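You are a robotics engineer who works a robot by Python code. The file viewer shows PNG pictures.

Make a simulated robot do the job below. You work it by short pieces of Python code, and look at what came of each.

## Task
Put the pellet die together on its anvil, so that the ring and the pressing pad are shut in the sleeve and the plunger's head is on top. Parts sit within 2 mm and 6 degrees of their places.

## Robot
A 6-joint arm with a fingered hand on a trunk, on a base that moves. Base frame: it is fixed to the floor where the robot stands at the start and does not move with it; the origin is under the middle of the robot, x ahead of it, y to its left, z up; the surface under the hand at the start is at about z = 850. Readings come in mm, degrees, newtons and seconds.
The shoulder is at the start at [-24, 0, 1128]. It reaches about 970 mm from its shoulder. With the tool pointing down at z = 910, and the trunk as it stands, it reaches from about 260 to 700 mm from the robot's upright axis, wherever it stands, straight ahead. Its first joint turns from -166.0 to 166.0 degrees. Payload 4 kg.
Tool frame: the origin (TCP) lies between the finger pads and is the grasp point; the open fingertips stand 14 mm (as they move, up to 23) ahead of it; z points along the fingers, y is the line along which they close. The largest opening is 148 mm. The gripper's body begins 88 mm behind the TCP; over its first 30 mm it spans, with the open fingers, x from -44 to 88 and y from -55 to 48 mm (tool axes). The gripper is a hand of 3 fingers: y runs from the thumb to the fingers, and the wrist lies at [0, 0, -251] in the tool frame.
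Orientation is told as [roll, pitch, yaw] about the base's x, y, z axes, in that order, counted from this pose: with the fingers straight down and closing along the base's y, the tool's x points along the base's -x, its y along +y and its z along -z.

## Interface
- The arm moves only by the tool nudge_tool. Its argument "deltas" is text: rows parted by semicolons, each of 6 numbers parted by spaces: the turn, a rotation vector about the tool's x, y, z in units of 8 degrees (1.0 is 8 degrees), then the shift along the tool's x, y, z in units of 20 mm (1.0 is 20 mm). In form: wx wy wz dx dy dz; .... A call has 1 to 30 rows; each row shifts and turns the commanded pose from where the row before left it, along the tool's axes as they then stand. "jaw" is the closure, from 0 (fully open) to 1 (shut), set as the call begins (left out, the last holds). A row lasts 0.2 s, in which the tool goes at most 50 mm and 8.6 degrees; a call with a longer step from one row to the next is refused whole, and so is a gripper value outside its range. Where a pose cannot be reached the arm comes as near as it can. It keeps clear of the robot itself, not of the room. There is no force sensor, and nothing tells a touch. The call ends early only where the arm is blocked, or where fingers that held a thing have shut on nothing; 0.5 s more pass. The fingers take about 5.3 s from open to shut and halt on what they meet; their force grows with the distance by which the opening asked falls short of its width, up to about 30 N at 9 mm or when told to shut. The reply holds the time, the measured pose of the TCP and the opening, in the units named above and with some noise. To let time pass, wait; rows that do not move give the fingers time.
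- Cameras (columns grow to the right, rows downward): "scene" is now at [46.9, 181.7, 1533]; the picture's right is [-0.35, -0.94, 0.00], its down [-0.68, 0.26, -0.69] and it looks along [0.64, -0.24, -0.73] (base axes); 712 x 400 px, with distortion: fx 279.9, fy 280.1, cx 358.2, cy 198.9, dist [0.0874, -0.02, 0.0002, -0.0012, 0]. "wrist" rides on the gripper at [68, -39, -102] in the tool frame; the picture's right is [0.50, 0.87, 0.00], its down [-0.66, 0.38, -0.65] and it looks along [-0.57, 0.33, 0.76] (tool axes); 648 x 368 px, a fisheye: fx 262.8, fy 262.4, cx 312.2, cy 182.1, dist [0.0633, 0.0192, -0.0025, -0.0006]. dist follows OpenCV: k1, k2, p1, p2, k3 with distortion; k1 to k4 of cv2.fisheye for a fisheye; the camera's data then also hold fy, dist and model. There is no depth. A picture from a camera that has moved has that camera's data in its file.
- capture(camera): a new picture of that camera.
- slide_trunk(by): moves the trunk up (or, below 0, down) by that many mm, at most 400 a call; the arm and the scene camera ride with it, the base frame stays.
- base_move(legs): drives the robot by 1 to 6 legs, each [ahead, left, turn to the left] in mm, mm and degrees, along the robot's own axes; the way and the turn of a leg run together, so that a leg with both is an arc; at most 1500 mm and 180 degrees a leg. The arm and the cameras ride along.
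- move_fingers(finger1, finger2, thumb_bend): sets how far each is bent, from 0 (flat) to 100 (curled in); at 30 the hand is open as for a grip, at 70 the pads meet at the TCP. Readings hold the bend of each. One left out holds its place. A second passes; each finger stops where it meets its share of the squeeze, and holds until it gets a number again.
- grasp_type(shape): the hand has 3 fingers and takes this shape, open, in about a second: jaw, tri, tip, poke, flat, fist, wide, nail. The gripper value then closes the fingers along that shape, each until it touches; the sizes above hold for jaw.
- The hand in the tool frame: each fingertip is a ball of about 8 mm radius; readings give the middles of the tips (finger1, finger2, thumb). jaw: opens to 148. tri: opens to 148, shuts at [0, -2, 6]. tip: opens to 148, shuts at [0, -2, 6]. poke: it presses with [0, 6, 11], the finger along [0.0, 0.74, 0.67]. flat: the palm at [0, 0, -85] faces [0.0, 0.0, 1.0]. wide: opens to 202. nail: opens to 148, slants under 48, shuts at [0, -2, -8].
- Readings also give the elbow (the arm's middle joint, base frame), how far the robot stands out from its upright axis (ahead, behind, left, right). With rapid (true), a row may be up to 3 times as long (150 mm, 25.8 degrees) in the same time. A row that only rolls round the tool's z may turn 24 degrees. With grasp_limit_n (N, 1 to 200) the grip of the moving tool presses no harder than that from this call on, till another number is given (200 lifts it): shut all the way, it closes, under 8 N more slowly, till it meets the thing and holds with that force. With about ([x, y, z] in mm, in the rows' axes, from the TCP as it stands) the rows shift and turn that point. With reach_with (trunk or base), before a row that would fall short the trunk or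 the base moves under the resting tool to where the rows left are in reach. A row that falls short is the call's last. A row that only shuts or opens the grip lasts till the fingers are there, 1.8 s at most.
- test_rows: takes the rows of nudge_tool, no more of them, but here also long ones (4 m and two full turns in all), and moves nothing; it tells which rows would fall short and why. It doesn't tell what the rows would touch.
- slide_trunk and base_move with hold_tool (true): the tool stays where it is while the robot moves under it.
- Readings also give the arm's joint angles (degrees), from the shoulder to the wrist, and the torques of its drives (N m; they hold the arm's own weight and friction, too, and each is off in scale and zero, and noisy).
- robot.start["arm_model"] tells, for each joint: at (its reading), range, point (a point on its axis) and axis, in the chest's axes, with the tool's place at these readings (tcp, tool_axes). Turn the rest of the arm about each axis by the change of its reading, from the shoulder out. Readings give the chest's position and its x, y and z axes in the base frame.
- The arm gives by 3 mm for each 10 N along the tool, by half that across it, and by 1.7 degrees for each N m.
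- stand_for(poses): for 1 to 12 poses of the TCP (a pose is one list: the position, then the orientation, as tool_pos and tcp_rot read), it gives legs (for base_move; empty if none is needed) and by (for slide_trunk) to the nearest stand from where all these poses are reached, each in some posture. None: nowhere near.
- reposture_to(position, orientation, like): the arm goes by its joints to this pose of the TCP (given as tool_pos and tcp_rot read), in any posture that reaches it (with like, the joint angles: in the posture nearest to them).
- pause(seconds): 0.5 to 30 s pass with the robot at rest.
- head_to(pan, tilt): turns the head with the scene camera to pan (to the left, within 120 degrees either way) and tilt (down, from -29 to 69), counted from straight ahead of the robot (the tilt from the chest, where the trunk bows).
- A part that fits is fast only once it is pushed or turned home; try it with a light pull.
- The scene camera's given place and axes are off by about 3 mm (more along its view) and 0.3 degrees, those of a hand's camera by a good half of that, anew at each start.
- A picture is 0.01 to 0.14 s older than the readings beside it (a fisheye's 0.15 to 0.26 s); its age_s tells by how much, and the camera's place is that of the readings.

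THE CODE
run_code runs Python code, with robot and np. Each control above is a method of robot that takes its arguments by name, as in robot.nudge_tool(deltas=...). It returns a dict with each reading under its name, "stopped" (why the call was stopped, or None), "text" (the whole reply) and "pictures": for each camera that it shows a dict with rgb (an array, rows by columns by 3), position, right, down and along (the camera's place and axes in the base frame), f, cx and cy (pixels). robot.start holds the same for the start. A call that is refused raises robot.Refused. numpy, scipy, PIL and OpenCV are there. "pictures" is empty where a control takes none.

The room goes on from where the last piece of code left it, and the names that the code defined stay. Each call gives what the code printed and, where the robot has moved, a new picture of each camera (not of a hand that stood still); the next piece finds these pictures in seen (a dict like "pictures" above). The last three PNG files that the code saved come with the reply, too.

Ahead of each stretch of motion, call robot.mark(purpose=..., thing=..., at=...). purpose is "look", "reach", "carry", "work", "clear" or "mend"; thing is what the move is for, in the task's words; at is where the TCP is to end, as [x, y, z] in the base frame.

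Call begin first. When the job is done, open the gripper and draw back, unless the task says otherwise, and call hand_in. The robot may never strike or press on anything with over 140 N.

Request:
begin()

```text
The code runs in /workdir/runs/start0.
time: 0.0
tool_pos: [426.7, 167.5, 1113.5]
tcp_rot: [-0.1, 0.1, 0.0]
width: 147.8
shape: jaw
bend: [30.0, 30.0, 30.0]
fingertips: [[70.5, 41.5, 5.9], [-71.1, 41.4, 6.1], [0.5, -82.0, 6.4]]
joint angles: [-21.8, 10.8, 0.0, 96.8, -3.0, 65.5, -67.1]
joint torques: [-1.73, -14.97, -1.39, -7.73, -0.14, 0.02, 0.11]
elbow: [121.4, 40.8, 1472.8]
trunk travel left (down, up): [-277.0, 40.0]
robot x, y, heading: [-0.2, -0.6, 0.0]
stands out: [510.0, 276.0, 356.0, 260.0]
chest position: [-53.7, 0.9, 1132.2]
chest axes: [[0.9915, 0.0, -0.13], [0.0, 1.0, 0.0], [0.13, 0.0, 0.9915]]
head pan, tilt: [-20.7, 46.7]
at 0 s; pictures: scene, wrist
```

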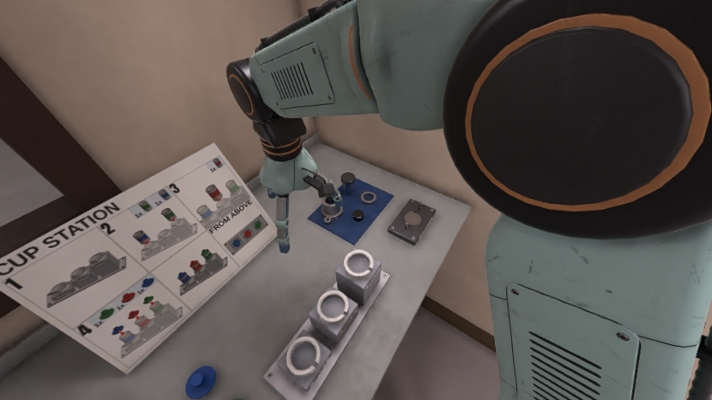

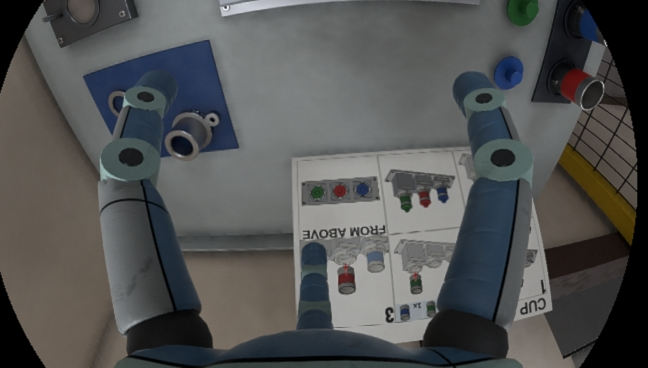

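```python
from PIL import Image
import cv2
print(robot.start.keys())
print(robot.start['arm_model'])
P=robot.start['pictures']
for k,v in P.items():
    print(k,{a:b for a,b in v.items() if a!='rgb'})
def crop(img,box,s,name):
    im=Image.fromarray(img).crop(box); im=im.resize((int(im.width*s),int(im.height*s)),Image.BICUBIC); im.save(name)
crop(P['scene']['rgb'],(290,150,450,260),7,'a.png')
crop(P['wrist']['rgb'],(30,0,260,180),5,'b.png')
```

```text
dict_keys(['stopped', 'text', 'time', 'tool_pos', 'tcp_rot', 'width', 'shape', 'bend', 'fingertips', 'joint angles', 'joint torques', 'elbow', 'trunk travel left (down, up)', 'robot x, y, heading', 'stands out', 'chest position', 'chest axes', 'head pan, tilt', 'pictures', 'arm_model'])
{'at': [-21.83, 10.79, 0.0, 96.82, -3.03, 65.47, -67.11], 'range': [[-164.0, 164.0], [-84.0, 118.0], [0.0, 0.0], [2.0, 147.0], [-164.0, 164.0], [-115.0, 115.0], [-172.0, 172.0]], 'point': [[30.0, 0.0, -167.5], [30.0, 0.0, 0.0], [49.5, 7.8, 110.3], [129.7, 40.0, 360.7], [238.3, 83.4, 363.4], [446.2, 166.7, 292.3], [455.3, 166.8, 222.9]], 'axis': [[0.0, 0.0, -1.0], [-0.3719, 0.9283, 0.0], [0.0, 0.0, 0.0], [-0.3719, 0.9283, 0.0], [0.8848, 0.3545, -0.3026], [-0.3862, 0.921, -0.0503], [0.1301, 0.0004, -0.9915]], 'slides': [False, False, False, False, False, False, False], 'tcp': [478.8, 166.8, 43.8], 'tool_axes': [[-0.9915, -0.0005, -0.1301], [-0.0006, 1.0, 0.0003], [0.1301, 0.0004, -0.9915]]}
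scene {'position': array([  46.9,  181.7, 1533. ]), 'right': array([-0.3536, -0.9354,  0.    ]), 'down': array([-0.6806,  0.2573, -0.686 ]), 'along': array([ 0.6417, -0.2426, -0.7276]), 'f': 279.9, 'cx': 358.2, 'cy': 198.9, 'fy': 280.1, 'dist': array([ 0.0874, -0.02  ,  0.0002, -0.0012,  0.    ]), 'model': 'radial', 'age_s': 0.08}
wrist {'position': array([ 358.1,  127.5, 1214.7]), 'right': array([-5.011e-01,  8.655e-01, -7.000e-04]), 'down': array([0.6544, 0.3794, 0.6542]), 'along': array([ 0.5663,  0.3273, -0.7563]), 'f': 262.8, 'cx': 312.2, 'cy': 182.1, 'fy': 262.4, 'dist': array([ 0.0633,  0.0192, -0.0025, -0.0006]), 'model': 'fisheye', 'age_s': 0.24}
at 0 s; pictures: a.png, b.png
```

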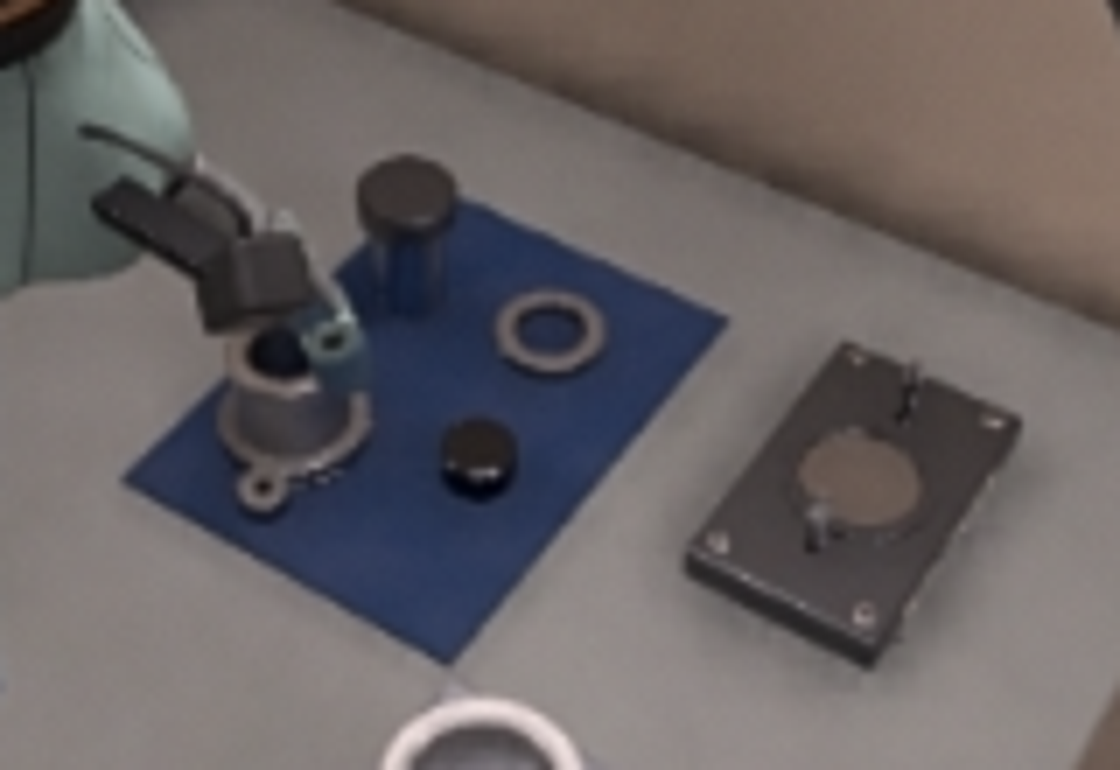

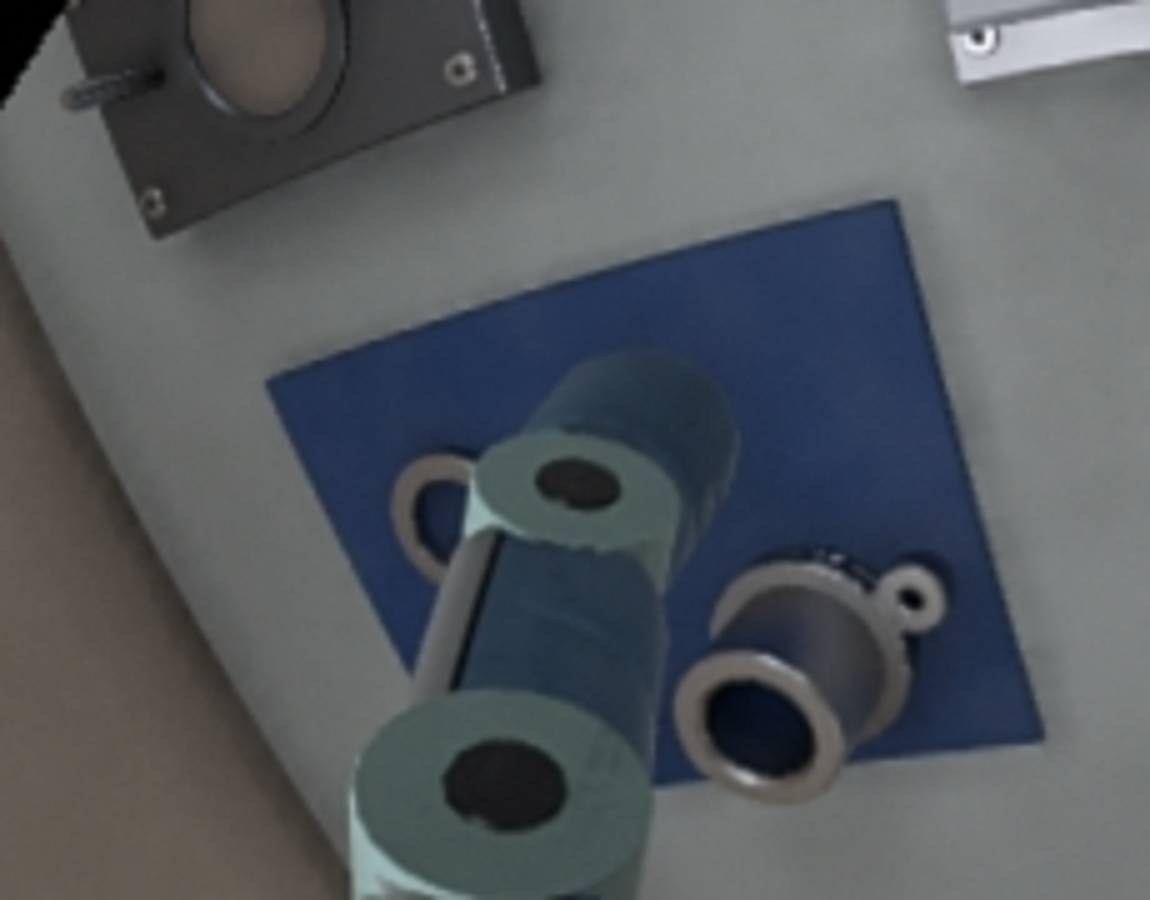

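```python
from scipy.spatial.transform import Rotation as Rot
def K(c): return np.array([[c['f'],0,c['cx']],[0,c['fy'],c['cy']],[0,0,1.]])
def Rc(c):
    M=np.array([c['right'],c['down'],c['along']],float).T
    u,s,vt=np.linalg.svd(M); return u@vt
def ray(c,uv):
    uv=np.array(uv,float).reshape(-1,1,2)
    if c['model']=='fisheye': n=cv2.fisheye.undistortPoints(uv,K(c),np.array(c['dist'],float))
    else: n=cv2.undistortPoints(uv,K(c),np.array(c['dist'],float))
    n=n.reshape(-1,2); d=np.c_[n,np.ones(len(n))]@Rc(c).T
    return d/np.linalg.norm(d,axis=1)[:,None]
def onz(c,uv,z):
    d=ray(c,uv); p=np.array(c['position'],float)
    return (p+d*((z-p[2])/d[:,2])[:,None]).squeeze()
def proj(c,X):
    X=(np.array(X,float).reshape(-1,3)-c['position'])@Rc(c)
    if c['model']=='fisheye':
        r=np.hypot(X[:,0],X[:,1]); th=np.arctan2(r,X[:,2]); k=c['dist']
        td=th*(1+k[0]*th**2+k[1]*th**4+k[2]*th**6+k[3]*th**8); s=td/np.maximum(r,1e-9)
        return np.c_[c['f']*X[:,0]*s+c['cx'],c['fy']*X[:,1]*s+c['cy']]
    uv,_=cv2.projectPoints(X.reshape(-1,1,3),np.zeros(3),np.zeros(3),K(c),np.array(c['dist'],float))
    return uv.reshape(-1,2)
def tri(obs):
    A=np.zeros((3,3));b=np.zeros(3)
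    for c,uv in obs:
        d=ray(c,uv)[0];M=np.eye(3)-np.outer(d,d);A+=M;b+=M@c['position']
    X=np.linalg.solve(A,b)
    return X,[np.round(proj(c,X)[0]-uv,2) for c,uv in obs]
def avg(cam,n=8):
    cs=[robot.capture(camera=cam)['pictures'][cam] for i in range(n)]
    c=dict(cs[-1]); c['rgbf']=np.mean([x['rgb'].astype(float) for x in cs],0); c['rgb']=np.clip(c['rgbf']+.5,0,255).astype(np.uint8)
    for k in ['position','right','down','along']: c[k]=np.mean([x[k] for x in cs],0)
    c['sd']=np.std([x['position'] for x in cs],0)
    return c
def zoom(c,box,s,name,gamma=0.75,pts=None,curves=None):
    im=c.get('rgbf',c['rgb']).astype(np.float32)
    x0,y0,x1,y1=box
    im=cv2.resize(im[y0:y1,x0:x1],None,fx=s,fy=s,interpolation=cv2.INTER_CUBIC)
    im=(255*(np.clip(im,0,255)/255)**gamma).astype(np.uint8).copy()
    f=lambda uv:((np.array(uv)-[x0,y0]+.5)*s-.5)
    if pts is not None:
        for p in pts: cv2.drawMarker(im,tuple(int(round(v)) for v in f(p)),(255,0,0),cv2.MARKER_CROSS,10,1)
    if curves is not None:
        for cu in curves: cv2.polylines(im,[np.round(f(cu)*16).astype(np.int32)],False,(0,255,0),1,cv2.LINE_AA,4)
    Image.fromarray(im).save(name)
def unz(box,s,p): return (np.array(p,float)+.5)/s-.5+np.array(box[:2])
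S0=avg('scene',12); W0=avg('wrist',12)
print(S0['position'],S0['sd'],W0['position'],W0['sd'])
zoom(S0,(300,160,445,250),8,'a.png'); zoom(W0,(30,0,260,180),5,'b.png')
bs=(290,150);bw=(30,0)
for n,a,b in [('mat1',(452,665),(895,200)),('mat2',(729,319),(267,383)),('mat3',(123,480),(1043,741)),('ear',(262,487),(912,597)),('sleeve top',(278,353),(759,727)),('screw',(717,542),(460,69)),('screw2',(856,356),(151,202))]:
    print(n,tri([(S0,unz(bs,7,a)),(W0,unz(bw,5,b))]))
```

```text
[  46.9  181.7 1533. ] [1.42108547e-14 2.84217094e-14 0.00000000e+00] [ 358.1  127.5 1214.7] [5.68434189e-14 0.00000000e+00 2.27373675e-13]
mat1 (array([478.06193827,  33.73369964, 856.85206496]), [array([-0.86,  0.51]), array([-2.05, -0.51])])
mat2 (array([ 627.45720523, -167.75529781,  842.67464439]), [array([-0.02,  0.41]), array([-0.56,  0.6 ])])
mat3 (array([600.18259119, 136.66818819, 884.92685769]), [array([-0.46, -0.29]), array([-0.31, -1.01])])
ear (array([568.52913442,  84.43678213, 891.85879274]), [array([-0.59,  0.1 ]), array([-1.05, -0.63])])
sleeve top (array([592.67461081,  64.98859923, 942.36513843]), [array([-0.15,  0.19]), array([-0.51,  0.11])])
screw (array([487.11246428, -91.13818308, 871.05470076]), [array([-0.19,  0.39]), array([-0.91,  0.32])])
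screw2 (array([ 564.34729924, -199.56840934,  867.47569576]), [array([-0.04,  0.42]), array([-0.65,  0.6 ])])
at 0 s; pictures: a.png, b.png
```

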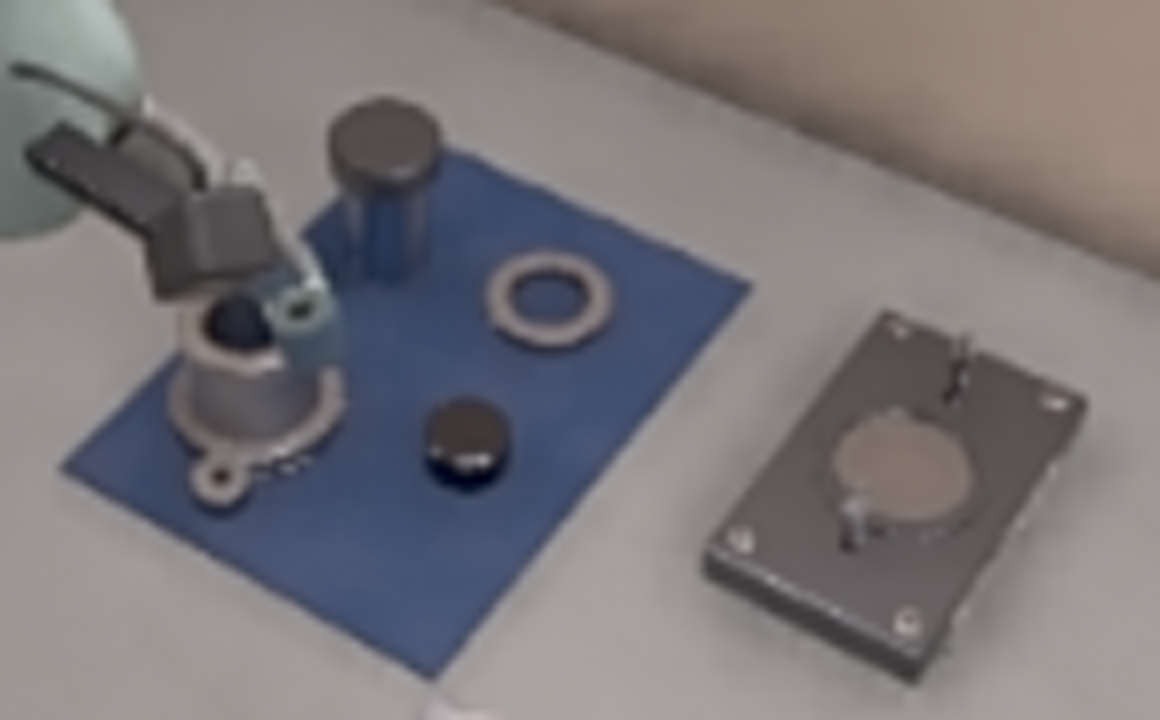

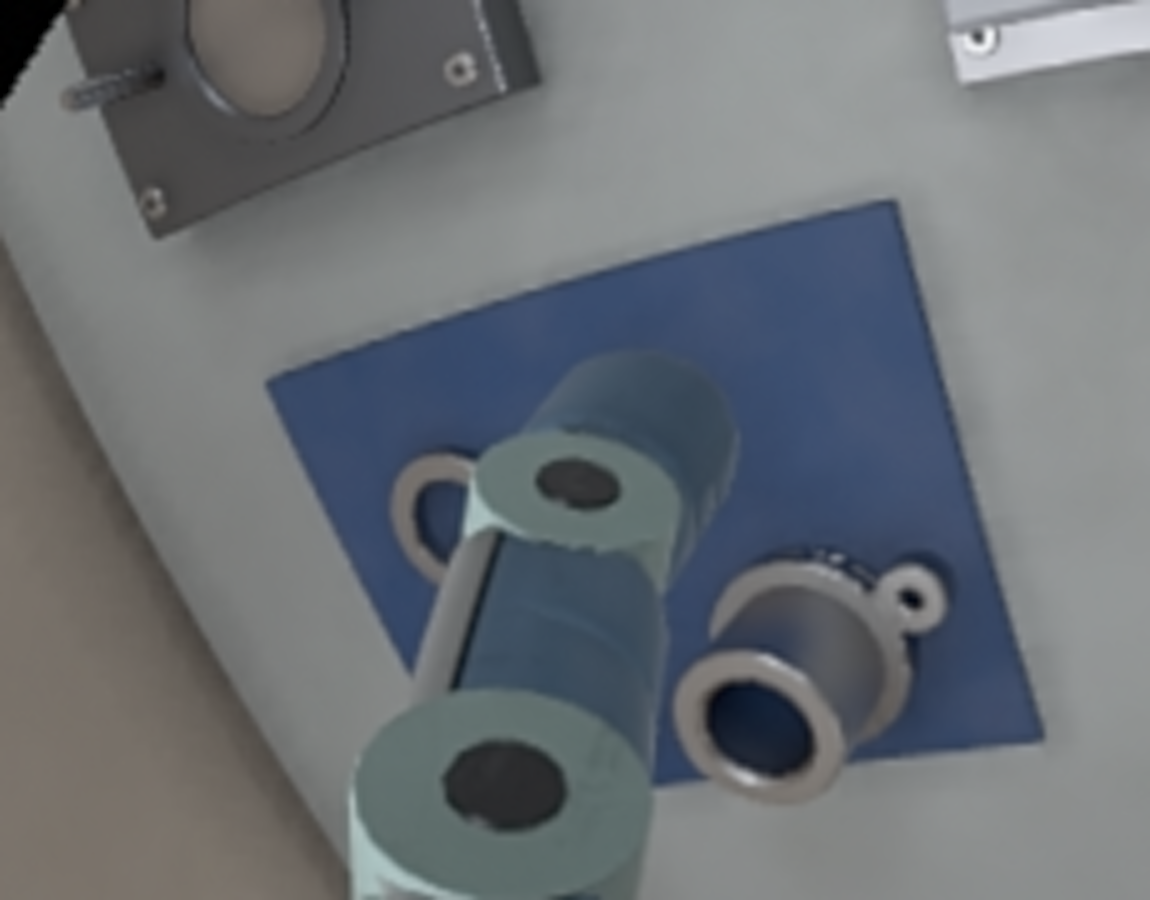

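```python
np.set_printoptions(precision=1,suppress=True)
for n,a,b,z in [('mat1',(452,665),(895,200),851),('mat2',(729,319),(267,383),851),('mat3',(123,480),(1043,741),851),('ear',(262,487),(912,597),858),('sleeve top',(278,353),(759,727),915),('screw',(717,542),(460,69),868),('screw2',(856,356),(151,202),868)]:
    print(n,onz(S0,unz(bs,7,a),z),onz(W0,unz(bw,5,b),z))
b8=(300,160)
for n,a,z in [('ring',(548,298),856),('ringL',(485,298),856),('ringR',(612,298),856),('ringiL',(508,298),856),('ringiR',(590,298),856),('pad',(467,432),865),('padL',(425,432),865),('padR',(510,432),865),('plungerfoot',(388,255),851),('plungerhead',(385,138),935),('hL',(328,138),935),('hR',(442,138),935),('boss',(902,467),870),('bL',(832,467),870),('bR',(973,467),870),('pin1',(849,543),868),('pin2',(951,398),868),('c1',(703,553),868),('c2',(917,662),868),('c3',(1087,398),868),('c4',(886,311),868)]:
    print(n,onz(S0,unz(b8,8,a),z))
zoom(S0,(0,0,712,400),2,'a.png',0.8); zoom(W0,(0,0,648,368),2,'b.png',0.8)
```

```text
mat1 [482.6  29.5 851. ] [479.5  35.2 851. ]
mat2 [ 622.2 -164.4  851. ] [ 619.8 -160.   851. ]
mat3 [627.5 133.3 851. ] [626.8 138.8 851. ]
ear [595.8  77.5 858. ] [590.9  81.8 858. ]
sleeve top [618.5  58.9 915. ] [615.7  59.4 915. ]
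screw [490.3 -93.6 868. ] [487.3 -91.8 868. ]
screw2 [ 565.5 -200.3  868. ] [ 562.6 -197.7  868. ]
ring [641.3 -78.3 856. ]
ringL [650.6 -53.6 856. ]
ringR [ 631.8 -103.3  856. ]
ringiL [647.2 -62.6 856. ]
ringiR [635.  -94.7 856. ]
pad [577.4 -18.  865. ]
padL [583.3  -2.7 865. ]
padR [571.5 -33.7 865. ]
plungerfoot [693.6 -25.6 851. ]
plungerhead [676.  -20.5 935. ]
hL [684.    0.6 935. ]
hR [668.  -41.6 935. ]
boss [ 498.6 -165.6  870. ]
bL [ 508.  -140.7  870. ]
bR [ 489.2 -190.8  870. ]
pin1 [ 474.6 -130.8  868. ]
pin2 [ 524.3 -201.3  868. ]
c1 [489.3 -78.2 868. ]
c2 [ 419.  -128.8  868. ]
c3 [ 505.7 -250.9  868. ]
c4 [ 575.2 -199.8  868. ]
at 0 s; pictures: a.png, b.png
```

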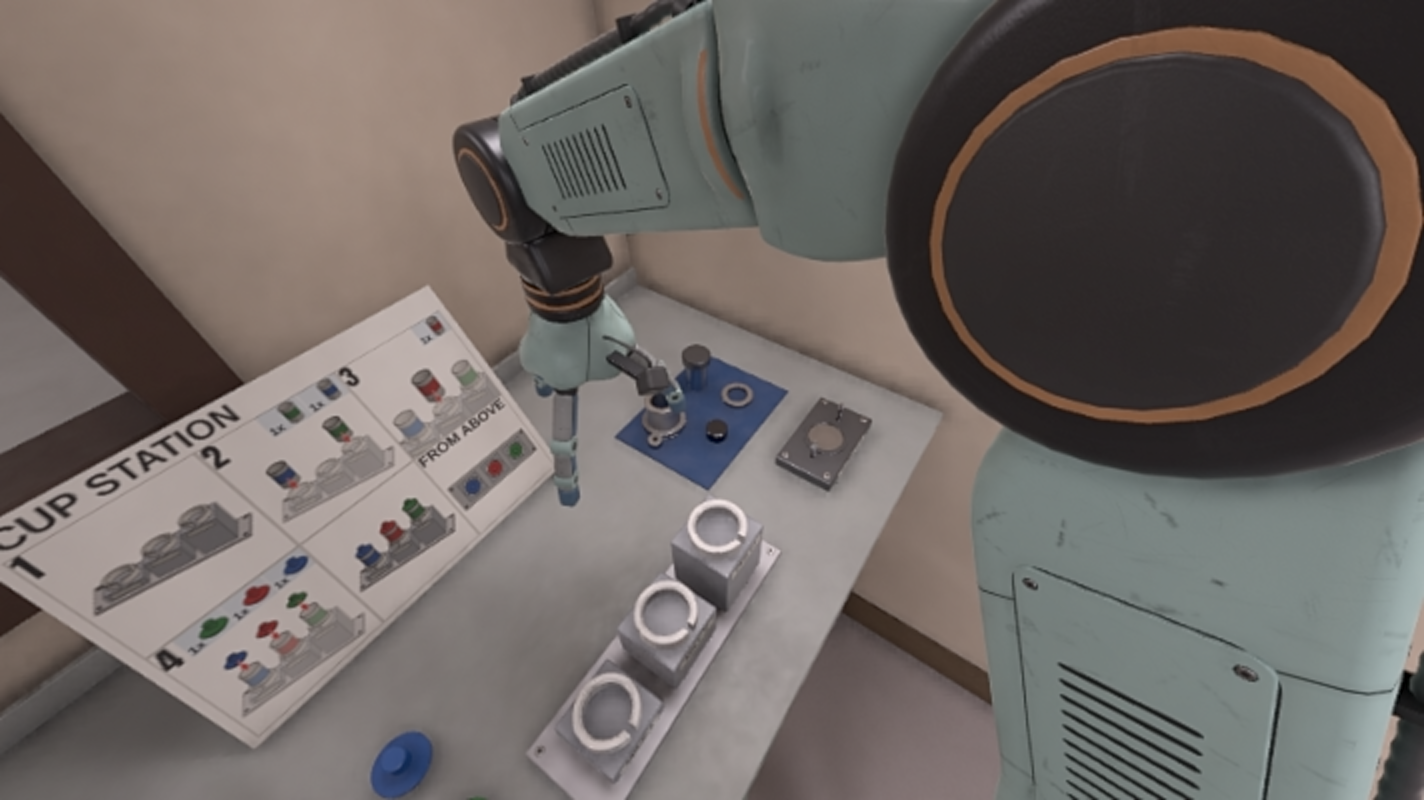

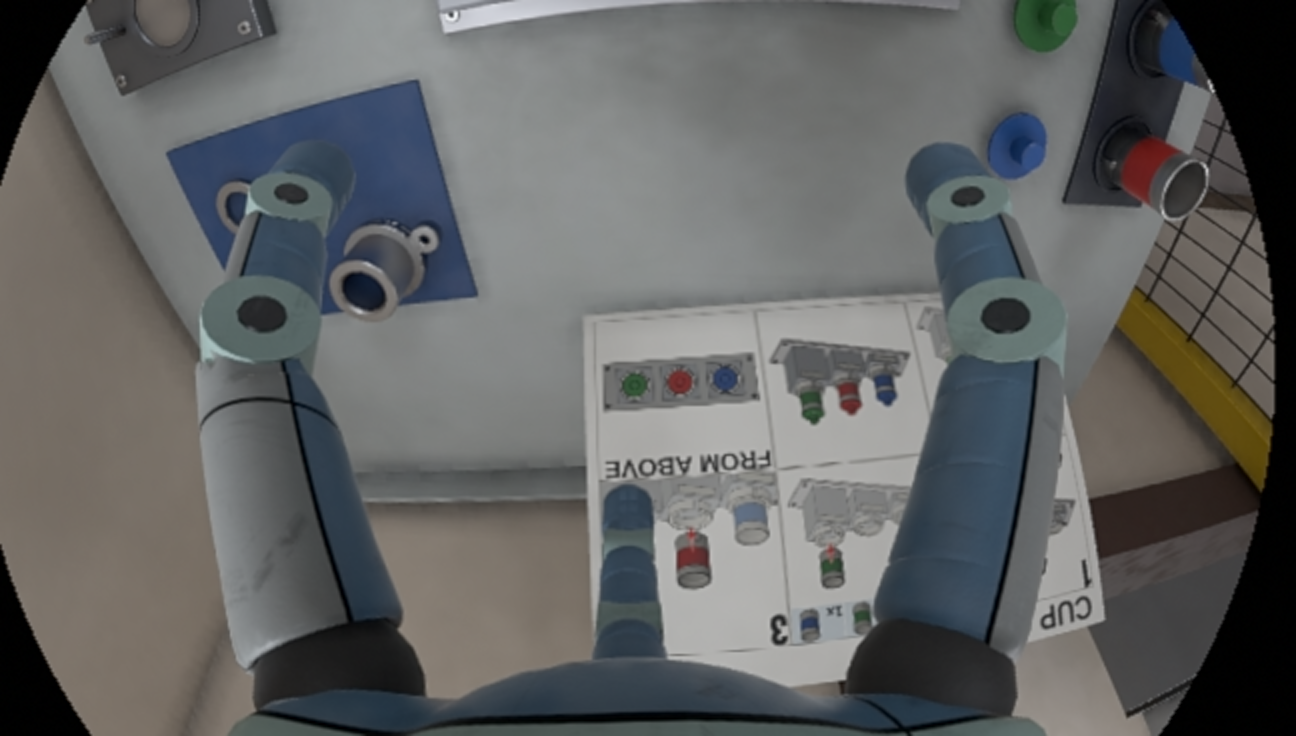

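```python
R0=np.diag([-1.,1,-1])
def Rof(rpy): return Rot.from_euler('xyz',rpy,degrees=True).as_matrix()@R0
def rpy_of(R): return Rot.from_matrix(R@R0).as_euler('xyz',degrees=True)
cmd={'p':np.array(robot.start['tool_pos'],float),'R':Rof([0,0,0])}
def rows_from(poses,p=None,R=None):
    p=cmd['p'] if p is None else p; R=cmd['R'] if R is None else R
    out=[]
    for q,Q in poses:
        w=Rot.from_matrix(R.T@Q).as_rotvec(degrees=True)/8; d=R.T@(np.array(q)-p)/20
        out.append(' '.join('%.4f'%v for v in np.r_[w,d])); p,R=np.array(q,float),Q
    return '; '.join(out)
for tgt in [(690,-25,925),(695,-25,1000),(690,-25,1040),(641,-78,860),(620,58,900),(499,-166,880),(499,-166,1030)]:
    r=robot.test_rows(deltas=rows_from([(tgt,Rof([0,0,-43]))])); print(tgt,r['text'])
print(robot.stand_for(poses=[[695,-25,925,0,0,-43],[695,-25,1030,0,0,-43],[641,-78,860,0,0,-43],[499,-166,880,0,0,-43]])['text'])
print('table edge',onz(S0,[(471,206),(372,399),(318,140)],850))
print('cup tower',onz(S0,[(359,262),(363,305),(390,275)],850), onz(S0,[(359,262)],930))
```

```text
(690, -25, 925) every row is in reach
fingertips at the last pose, as now bent (base frame): [[666.0, 53.0, 918.0], [770.0, -44.0, 918.0], [634.0, -85.0, 918.0]]
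(695, -25, 1000) would fall short: row 1 (row 1: the arm is stretched; short by 6.0 mm and 1.0 degrees; no clear posture reaches the last pose from here; it does with the base 100.0 mm ahead and 0.0 to the left; it does with the tool turned by [1.0, -15.0, 0.0] degrees about the base axes; with reach_with the robot looks for a place from which the rows are in reach)
fingertips at the last pose, as now bent (base frame): [[671.0, 53.0, 993.0], [775.0, -44.0, 993.0], [639.0, -85.0, 993.0]]
(690, -25, 1040) would fall short: row 1 (row 1: the arm is stretched; short by 10.0 mm and 1.0 degrees; no clear posture reaches the last pose from here; it does with the base 100.0 mm ahead and 0.0 to the left; it does with the tool turned by [1.0, -15.0, 0.0] degrees about the base axes; with reach_with the robot looks for a place from which the rows are in reach)
fingertips at the last pose, as now bent (base frame): [[666.0, 53.0, 1033.0], [770.0, -44.0, 1033.0], [634.0, -85.0, 1033.0]]
(641, -78, 860) every row is in reach
fingertips at the last pose, as now bent (base frame): [[617.0, 0.0, 853.0], [721.0, -97.0, 853.0], [585.0, -138.0, 853.0]]
(620, 58, 900) every row is in reach
fingertips at the last pose, as now bent (base frame): [[596.0, 136.0, 893.0], [700.0, 39.0, 893.0], [564.0, -2.0, 893.0]]
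(499, -166, 880) every row is in reach
fingertips at the last pose, as now bent (base frame): [[475.0, -88.0, 873.0], [579.0, -185.0, 873.0], [444.0, -227.0, 873.0]]
(499, -166, 1030) every row is in reach
fingertips at the last pose, as now bent (base frame): [[475.0, -88.0, 1023.0], [579.0, -185.0, 1023.0], [444.0, -227.0, 1023.0]]
legs: [[150.0, -150.0, 0.0]]
by: 0.0
table edge [[ 490.6 -376.5  850. ]
 [ 135.7  118.9  850. ]
 [1022.5   -8.7  850. ]]
cup tower [[425.   36.3 850. ]
 [311.2  69.1 850. ]
 [359.9 -26.9 850. ]] [380.8  53.4 930. ]
at 0 s; pictures: scene, wrist
```

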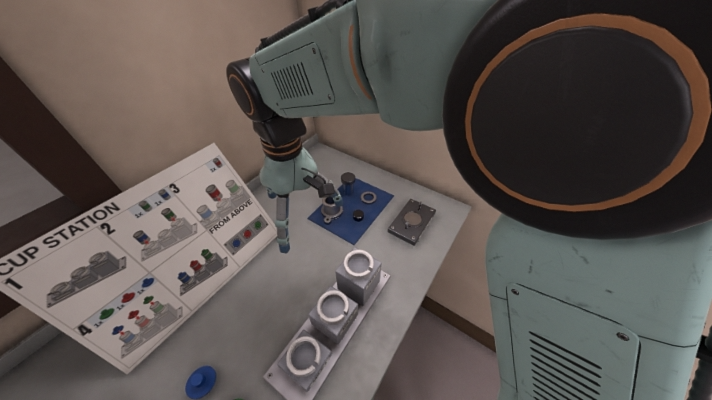

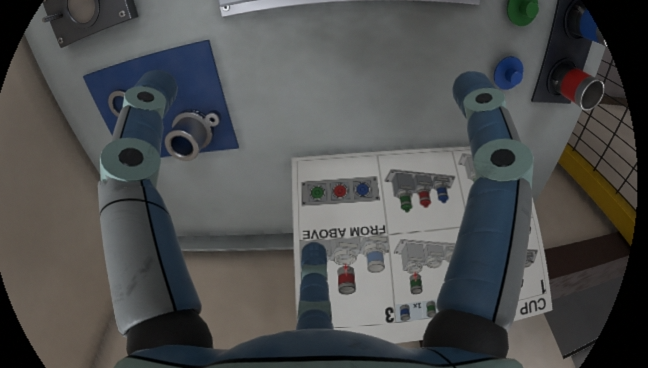

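```python
Rs=Rof(robot.start['tcp_rot'])
camT_p=np.array([68,-39,-102.]); camT_R=Rof([0,0,0]).T@Rc(W0)
print(Rof([0,0,0]).T@(W0['position']-robot.start['tool_pos']))
def fakecam(p,yaw):
    R=Rof([0,0,yaw]); c=dict(W0); c['position']=np.array(p)+R@camT_p; M=R@camT_R
    c['right'],c['down'],c['along']=M.T; return c
objs={'anvil':(499,-166,868),'pin1':(475,-131,890),'pin2':(524,-201,890),'ring':(641,-78,856),'pad':(577,-18,865),'sleeve':(620,58,900),'plunger':(690,-25,900)}
for p,y in [((520,-95,1000),-43),((505,-115,990),-43),((500,-110,980),-55),((490,-120,980),-43),((500,-130,980),-43)]:
    c=fakecam(p,y); print(p,y,{k:tuple(np.round(proj(c,v)[0]).astype(int).tolist()) for k,v in objs.items()})
rs=[robot.capture(camera='wrist') for i in range(6)]
print(rs[0].keys())
print(np.mean([r['tool_pos'] for r in rs],0),np.std([r['tool_pos'] for r in rs],0))
```

```text
[  68.6  -40.  -101.2]
(520, -95, 1000) -43 {'anvil': (232, 77), 'pin1': (254, 46), 'pin2': (202, 119), 'ring': (349, 169), 'pad': (398, 117), 'sleeve': (476, 158), 'plunger': (401, 216)}
(505, -115, 990) -43 {'anvil': (255, 89), 'pin1': (283, 61), 'pin2': (224, 133), 'ring': (368, 181), 'pad': (420, 131), 'sleeve': (494, 172), 'plunger': (419, 227)}
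(500, -110, 980) -55 {'anvil': (255, 111), 'pin1': (272, 80), 'pin2': (233, 159), 'ring': (389, 180), 'pad': (432, 121), 'sleeve': (519, 151), 'plunger': (449, 220)}
(490, -120, 980) -43 {'anvil': (264, 107), 'pin1': (293, 81), 'pin2': (233, 152), 'ring': (374, 195), 'pad': (427, 148), 'sleeve': (499, 188), 'plunger': (424, 240)}
(500, -130, 980) -43 {'anvil': (271, 95), 'pin1': (303, 66), 'pin2': (239, 140), 'ring': (382, 188), 'pad': (437, 138), 'sleeve': (509, 179), 'plunger': (433, 234)}
dict_keys(['stopped', 'text', 'taken', 'pictures'])
Traceback (most recent call last):
  File "code5", line 13, in <module>
    print(np.mean([r['tool_pos'] for r in rs],0),np.std([r['tool_pos'] for r in rs],0))
                   ~^^^^^^^^^^^^
KeyError: 'tool_pos'
at 0 s; pictures: none, as the robot has not moved
```

```python
from scipy.spatial.transform import Slerp
from scipy.ndimage import gaussian_filter1d
log=[]
def path(wps,vmax=35,wmax=7,blend=15,nmin=2):
    # wps: list of (pos, R); smooth polyline with eased timing
    Ps=[cmd['p']]+[np.array(w[0],float) for w in wps]; Rs=[cmd['R']]+[w[1] for w in wps]
    L=[max(np.linalg.norm(Ps[i+1]-Ps[i]),np.degrees(Rot.from_matrix(Rs[i].T@Rs[i+1]).magnitude())*vmax/wmax,1e-3) for i in range(len(wps))]
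    s=np.r_[0,np.cumsum(L)]; T=s[-1]
    u=np.linspace(0,T,max(int(T*2),20)); Pp=np.array(Ps)
    rv=np.array([Rot.from_matrix(Rs[0].T@R).as_rotvec() for R in Rs])
    D=np.c_[Pp,rv]; X=np.array([np.interp(u,s,D[:,k]) for k in range(6)]).T
    if len(wps)>1 and blend>0:
        n=len(X); E=np.r_[2*X[0]-X[:0:-1],X,2*X[-1]-X[-2::-1]]
        X=gaussian_filter1d(E,blend/(u[1]-u[0]),axis=0,mode='nearest')[n-1:2*n-1]
    n=int(min(30,max(nmin,np.ceil(T*1.35/vmax))))
    t=np.arange(1,n+1)/n; e=0.35*t+0.65*(3*t**2-2*t**3)
    Y=np.array([np.interp(e*T,u,X[:,k]) for k in range(6)]).T
    out=[(y[:3],Rs[0]@Rot.from_rotvec(y[3:]).as_matrix()) for y in Y]
    out[-1]=(Ps[-1],Rs[-1]); return out
def show(r):
    print('stopped',r['stopped'],'| t',r['time'],'pos',r['tool_pos'],'cmd',cmd['p'],'rot',r['tcp_rot'],'w',r['width'],'bend',r['bend'],'\n tips',r['fingertips'],'\n tq',r['joint torques'],'q',r['joint angles'],'chest',r['chest position'])
def go(wps,jaw=None,vmax=35,wmax=7,blend=15,nmin=2,extra=0,**kw):
    ps=path(wps,vmax,wmax,blend,nmin); ps+= [ps[-1]]*extra
    d=rows_from(ps)
    t=robot.test_rows(deltas=d)['text']
    if not t.startswith('every row'): print(t); raise Exception('reach')
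    if jaw is not None: kw['jaw']=float(jaw)
    r=robot.nudge_tool(deltas=d,**kw)
    cmd['p'],cmd['R']=ps[-1]; log.append((cmd['p'].copy(),cmd['R'].copy(),r)); show(r); return r
def Y(y): return Rof([0,0,y])
robot.mark(purpose='reach',thing='ring',at=[515,-115,985])
r=go([((515,-115,985),Y(-43))])
print(r['text'])
W1=avg('wrist',8); W1['r']=r; S1=avg('scene',8)
zoom(W1,(170,20,340,150),7,'a.png'); zoom(W1,(320,80,540,270),5,'b.png')
```

```text
stopped None | t 3.1 pos [514.1, -115.9, 981.3] cmd [ 515. -115.  985.] rot [0.2, 0.2, -42.8] w 147.8 bend [30.0, 30.0, 30.0] 
 tips [[70.5, 41.5, 5.9], [-71.1, 41.4, 6.1], [0.5, -82.0, 6.4]] 
 tq [-0.69, -20.09, -1.29, -6.87, -0.2, -0.06, 0.15] q [12.7, 28.9, 0.0, 90.3, 2.3, 53.7, -61.1] chest [-53.8, 1.0, 1132.2]
time: 3.1
tool_pos: [514.1, -115.9, 981.3]
tcp_rot: [0.2, 0.2, -42.8]
width: 147.8
shape: jaw
bend: [30.0, 30.0, 30.0]
fingertips: [[70.5, 41.5, 5.9], [-71.1, 41.4, 6.1], [0.5, -82.0, 6.4]]
joint angles: [12.7, 28.9, 0.0, 90.3, 2.3, 53.7, -61.1]
joint torques: [-0.69, -20.09, -1.29, -6.87, -0.2, -0.06, 0.15]
elbow: [223.6, -45.9, 1411.8]
joints allow a turn about the tool's z of: [230.0, -110.0]
trunk travel left (down, up): [-277.0, 40.0]
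robot x, y, heading: [-0.2, -0.6, 0.0]
stands out: [606.0, 276.0, 356.0, 260.0]
chest position: [-53.8, 1.0, 1132.2]
chest axes: [[0.9915, 0.0, -0.1299], [0.0, 1.0, -0.0001], [0.1299, 0.0001, 0.9915]]
head pan, tilt: [-20.7, 46.7]
at 3 s; pictures: scene, wrist, a.png, b.png
```

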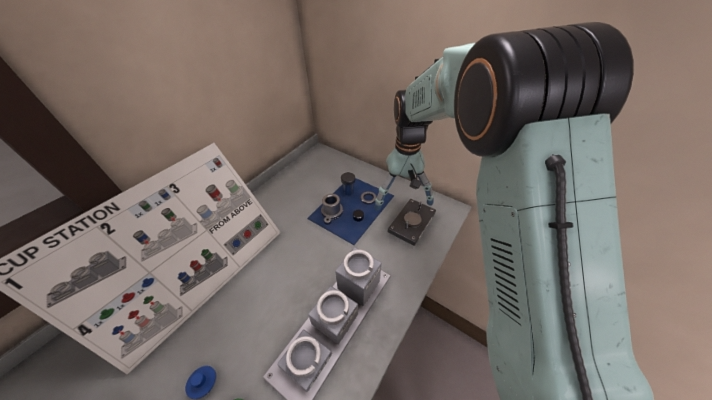

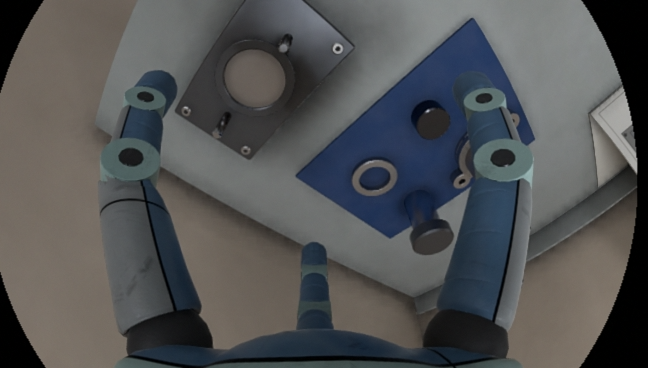

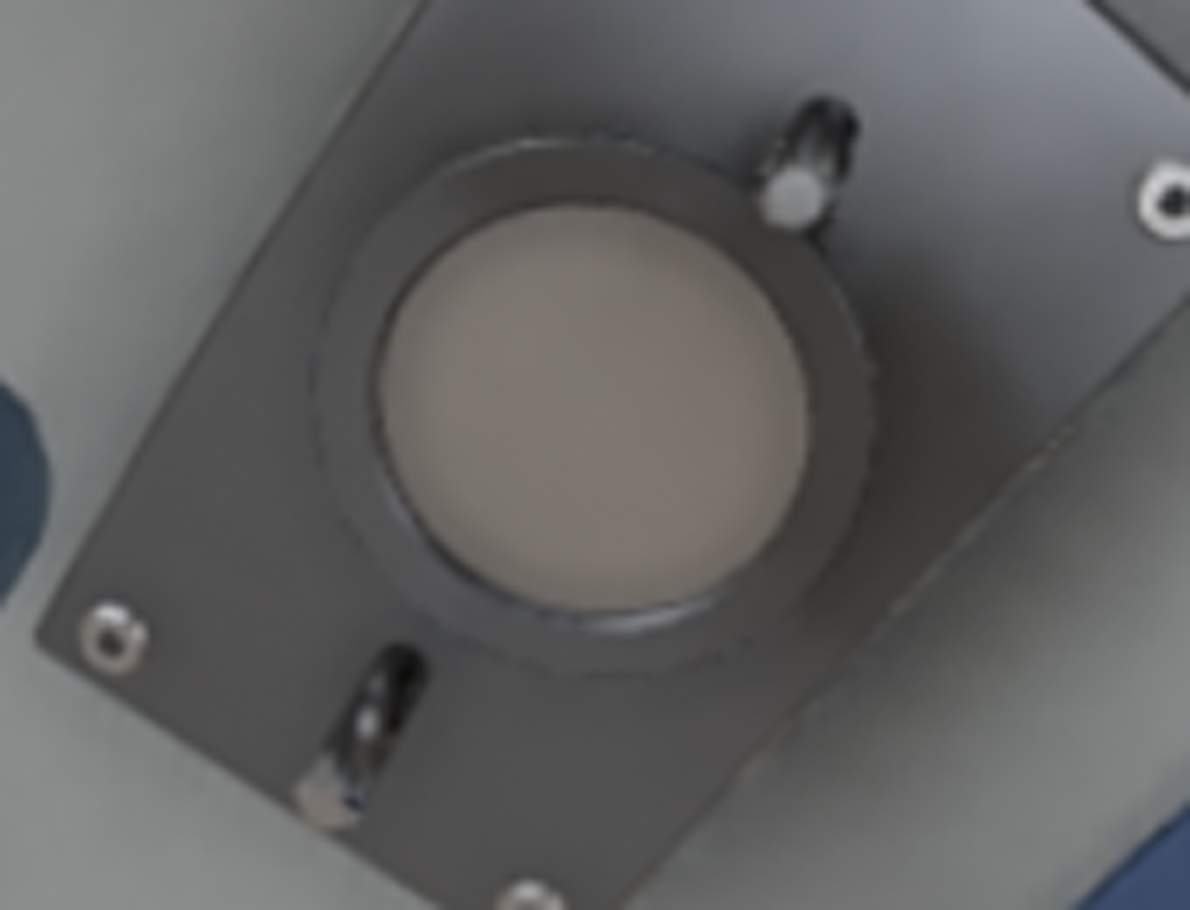

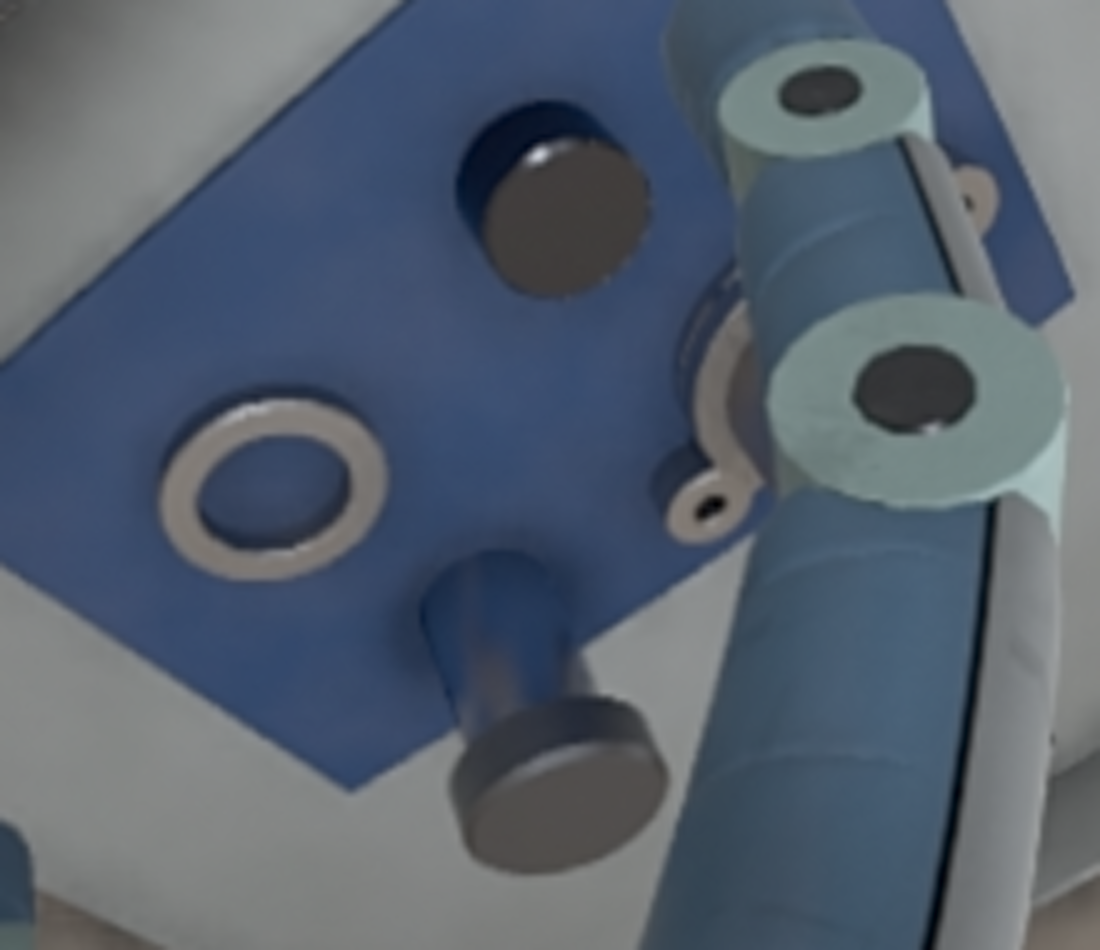

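```python
zoom(W1,(165,0,365,170),6,'a.png'); zoom(W1,(285,5,545,265),4,'b.png'); zoom(S1,(300,160,445,250),8,'c.png')
print(W1['position'], Rof(r['tcp_rot']).T@(W1['position']-r['tool_pos']))
```

```text
[ 438.9 -100.  1084.3] [  66.3  -39.1 -102.9]
at 3 s; pictures: a.png, b.png, c.png
```

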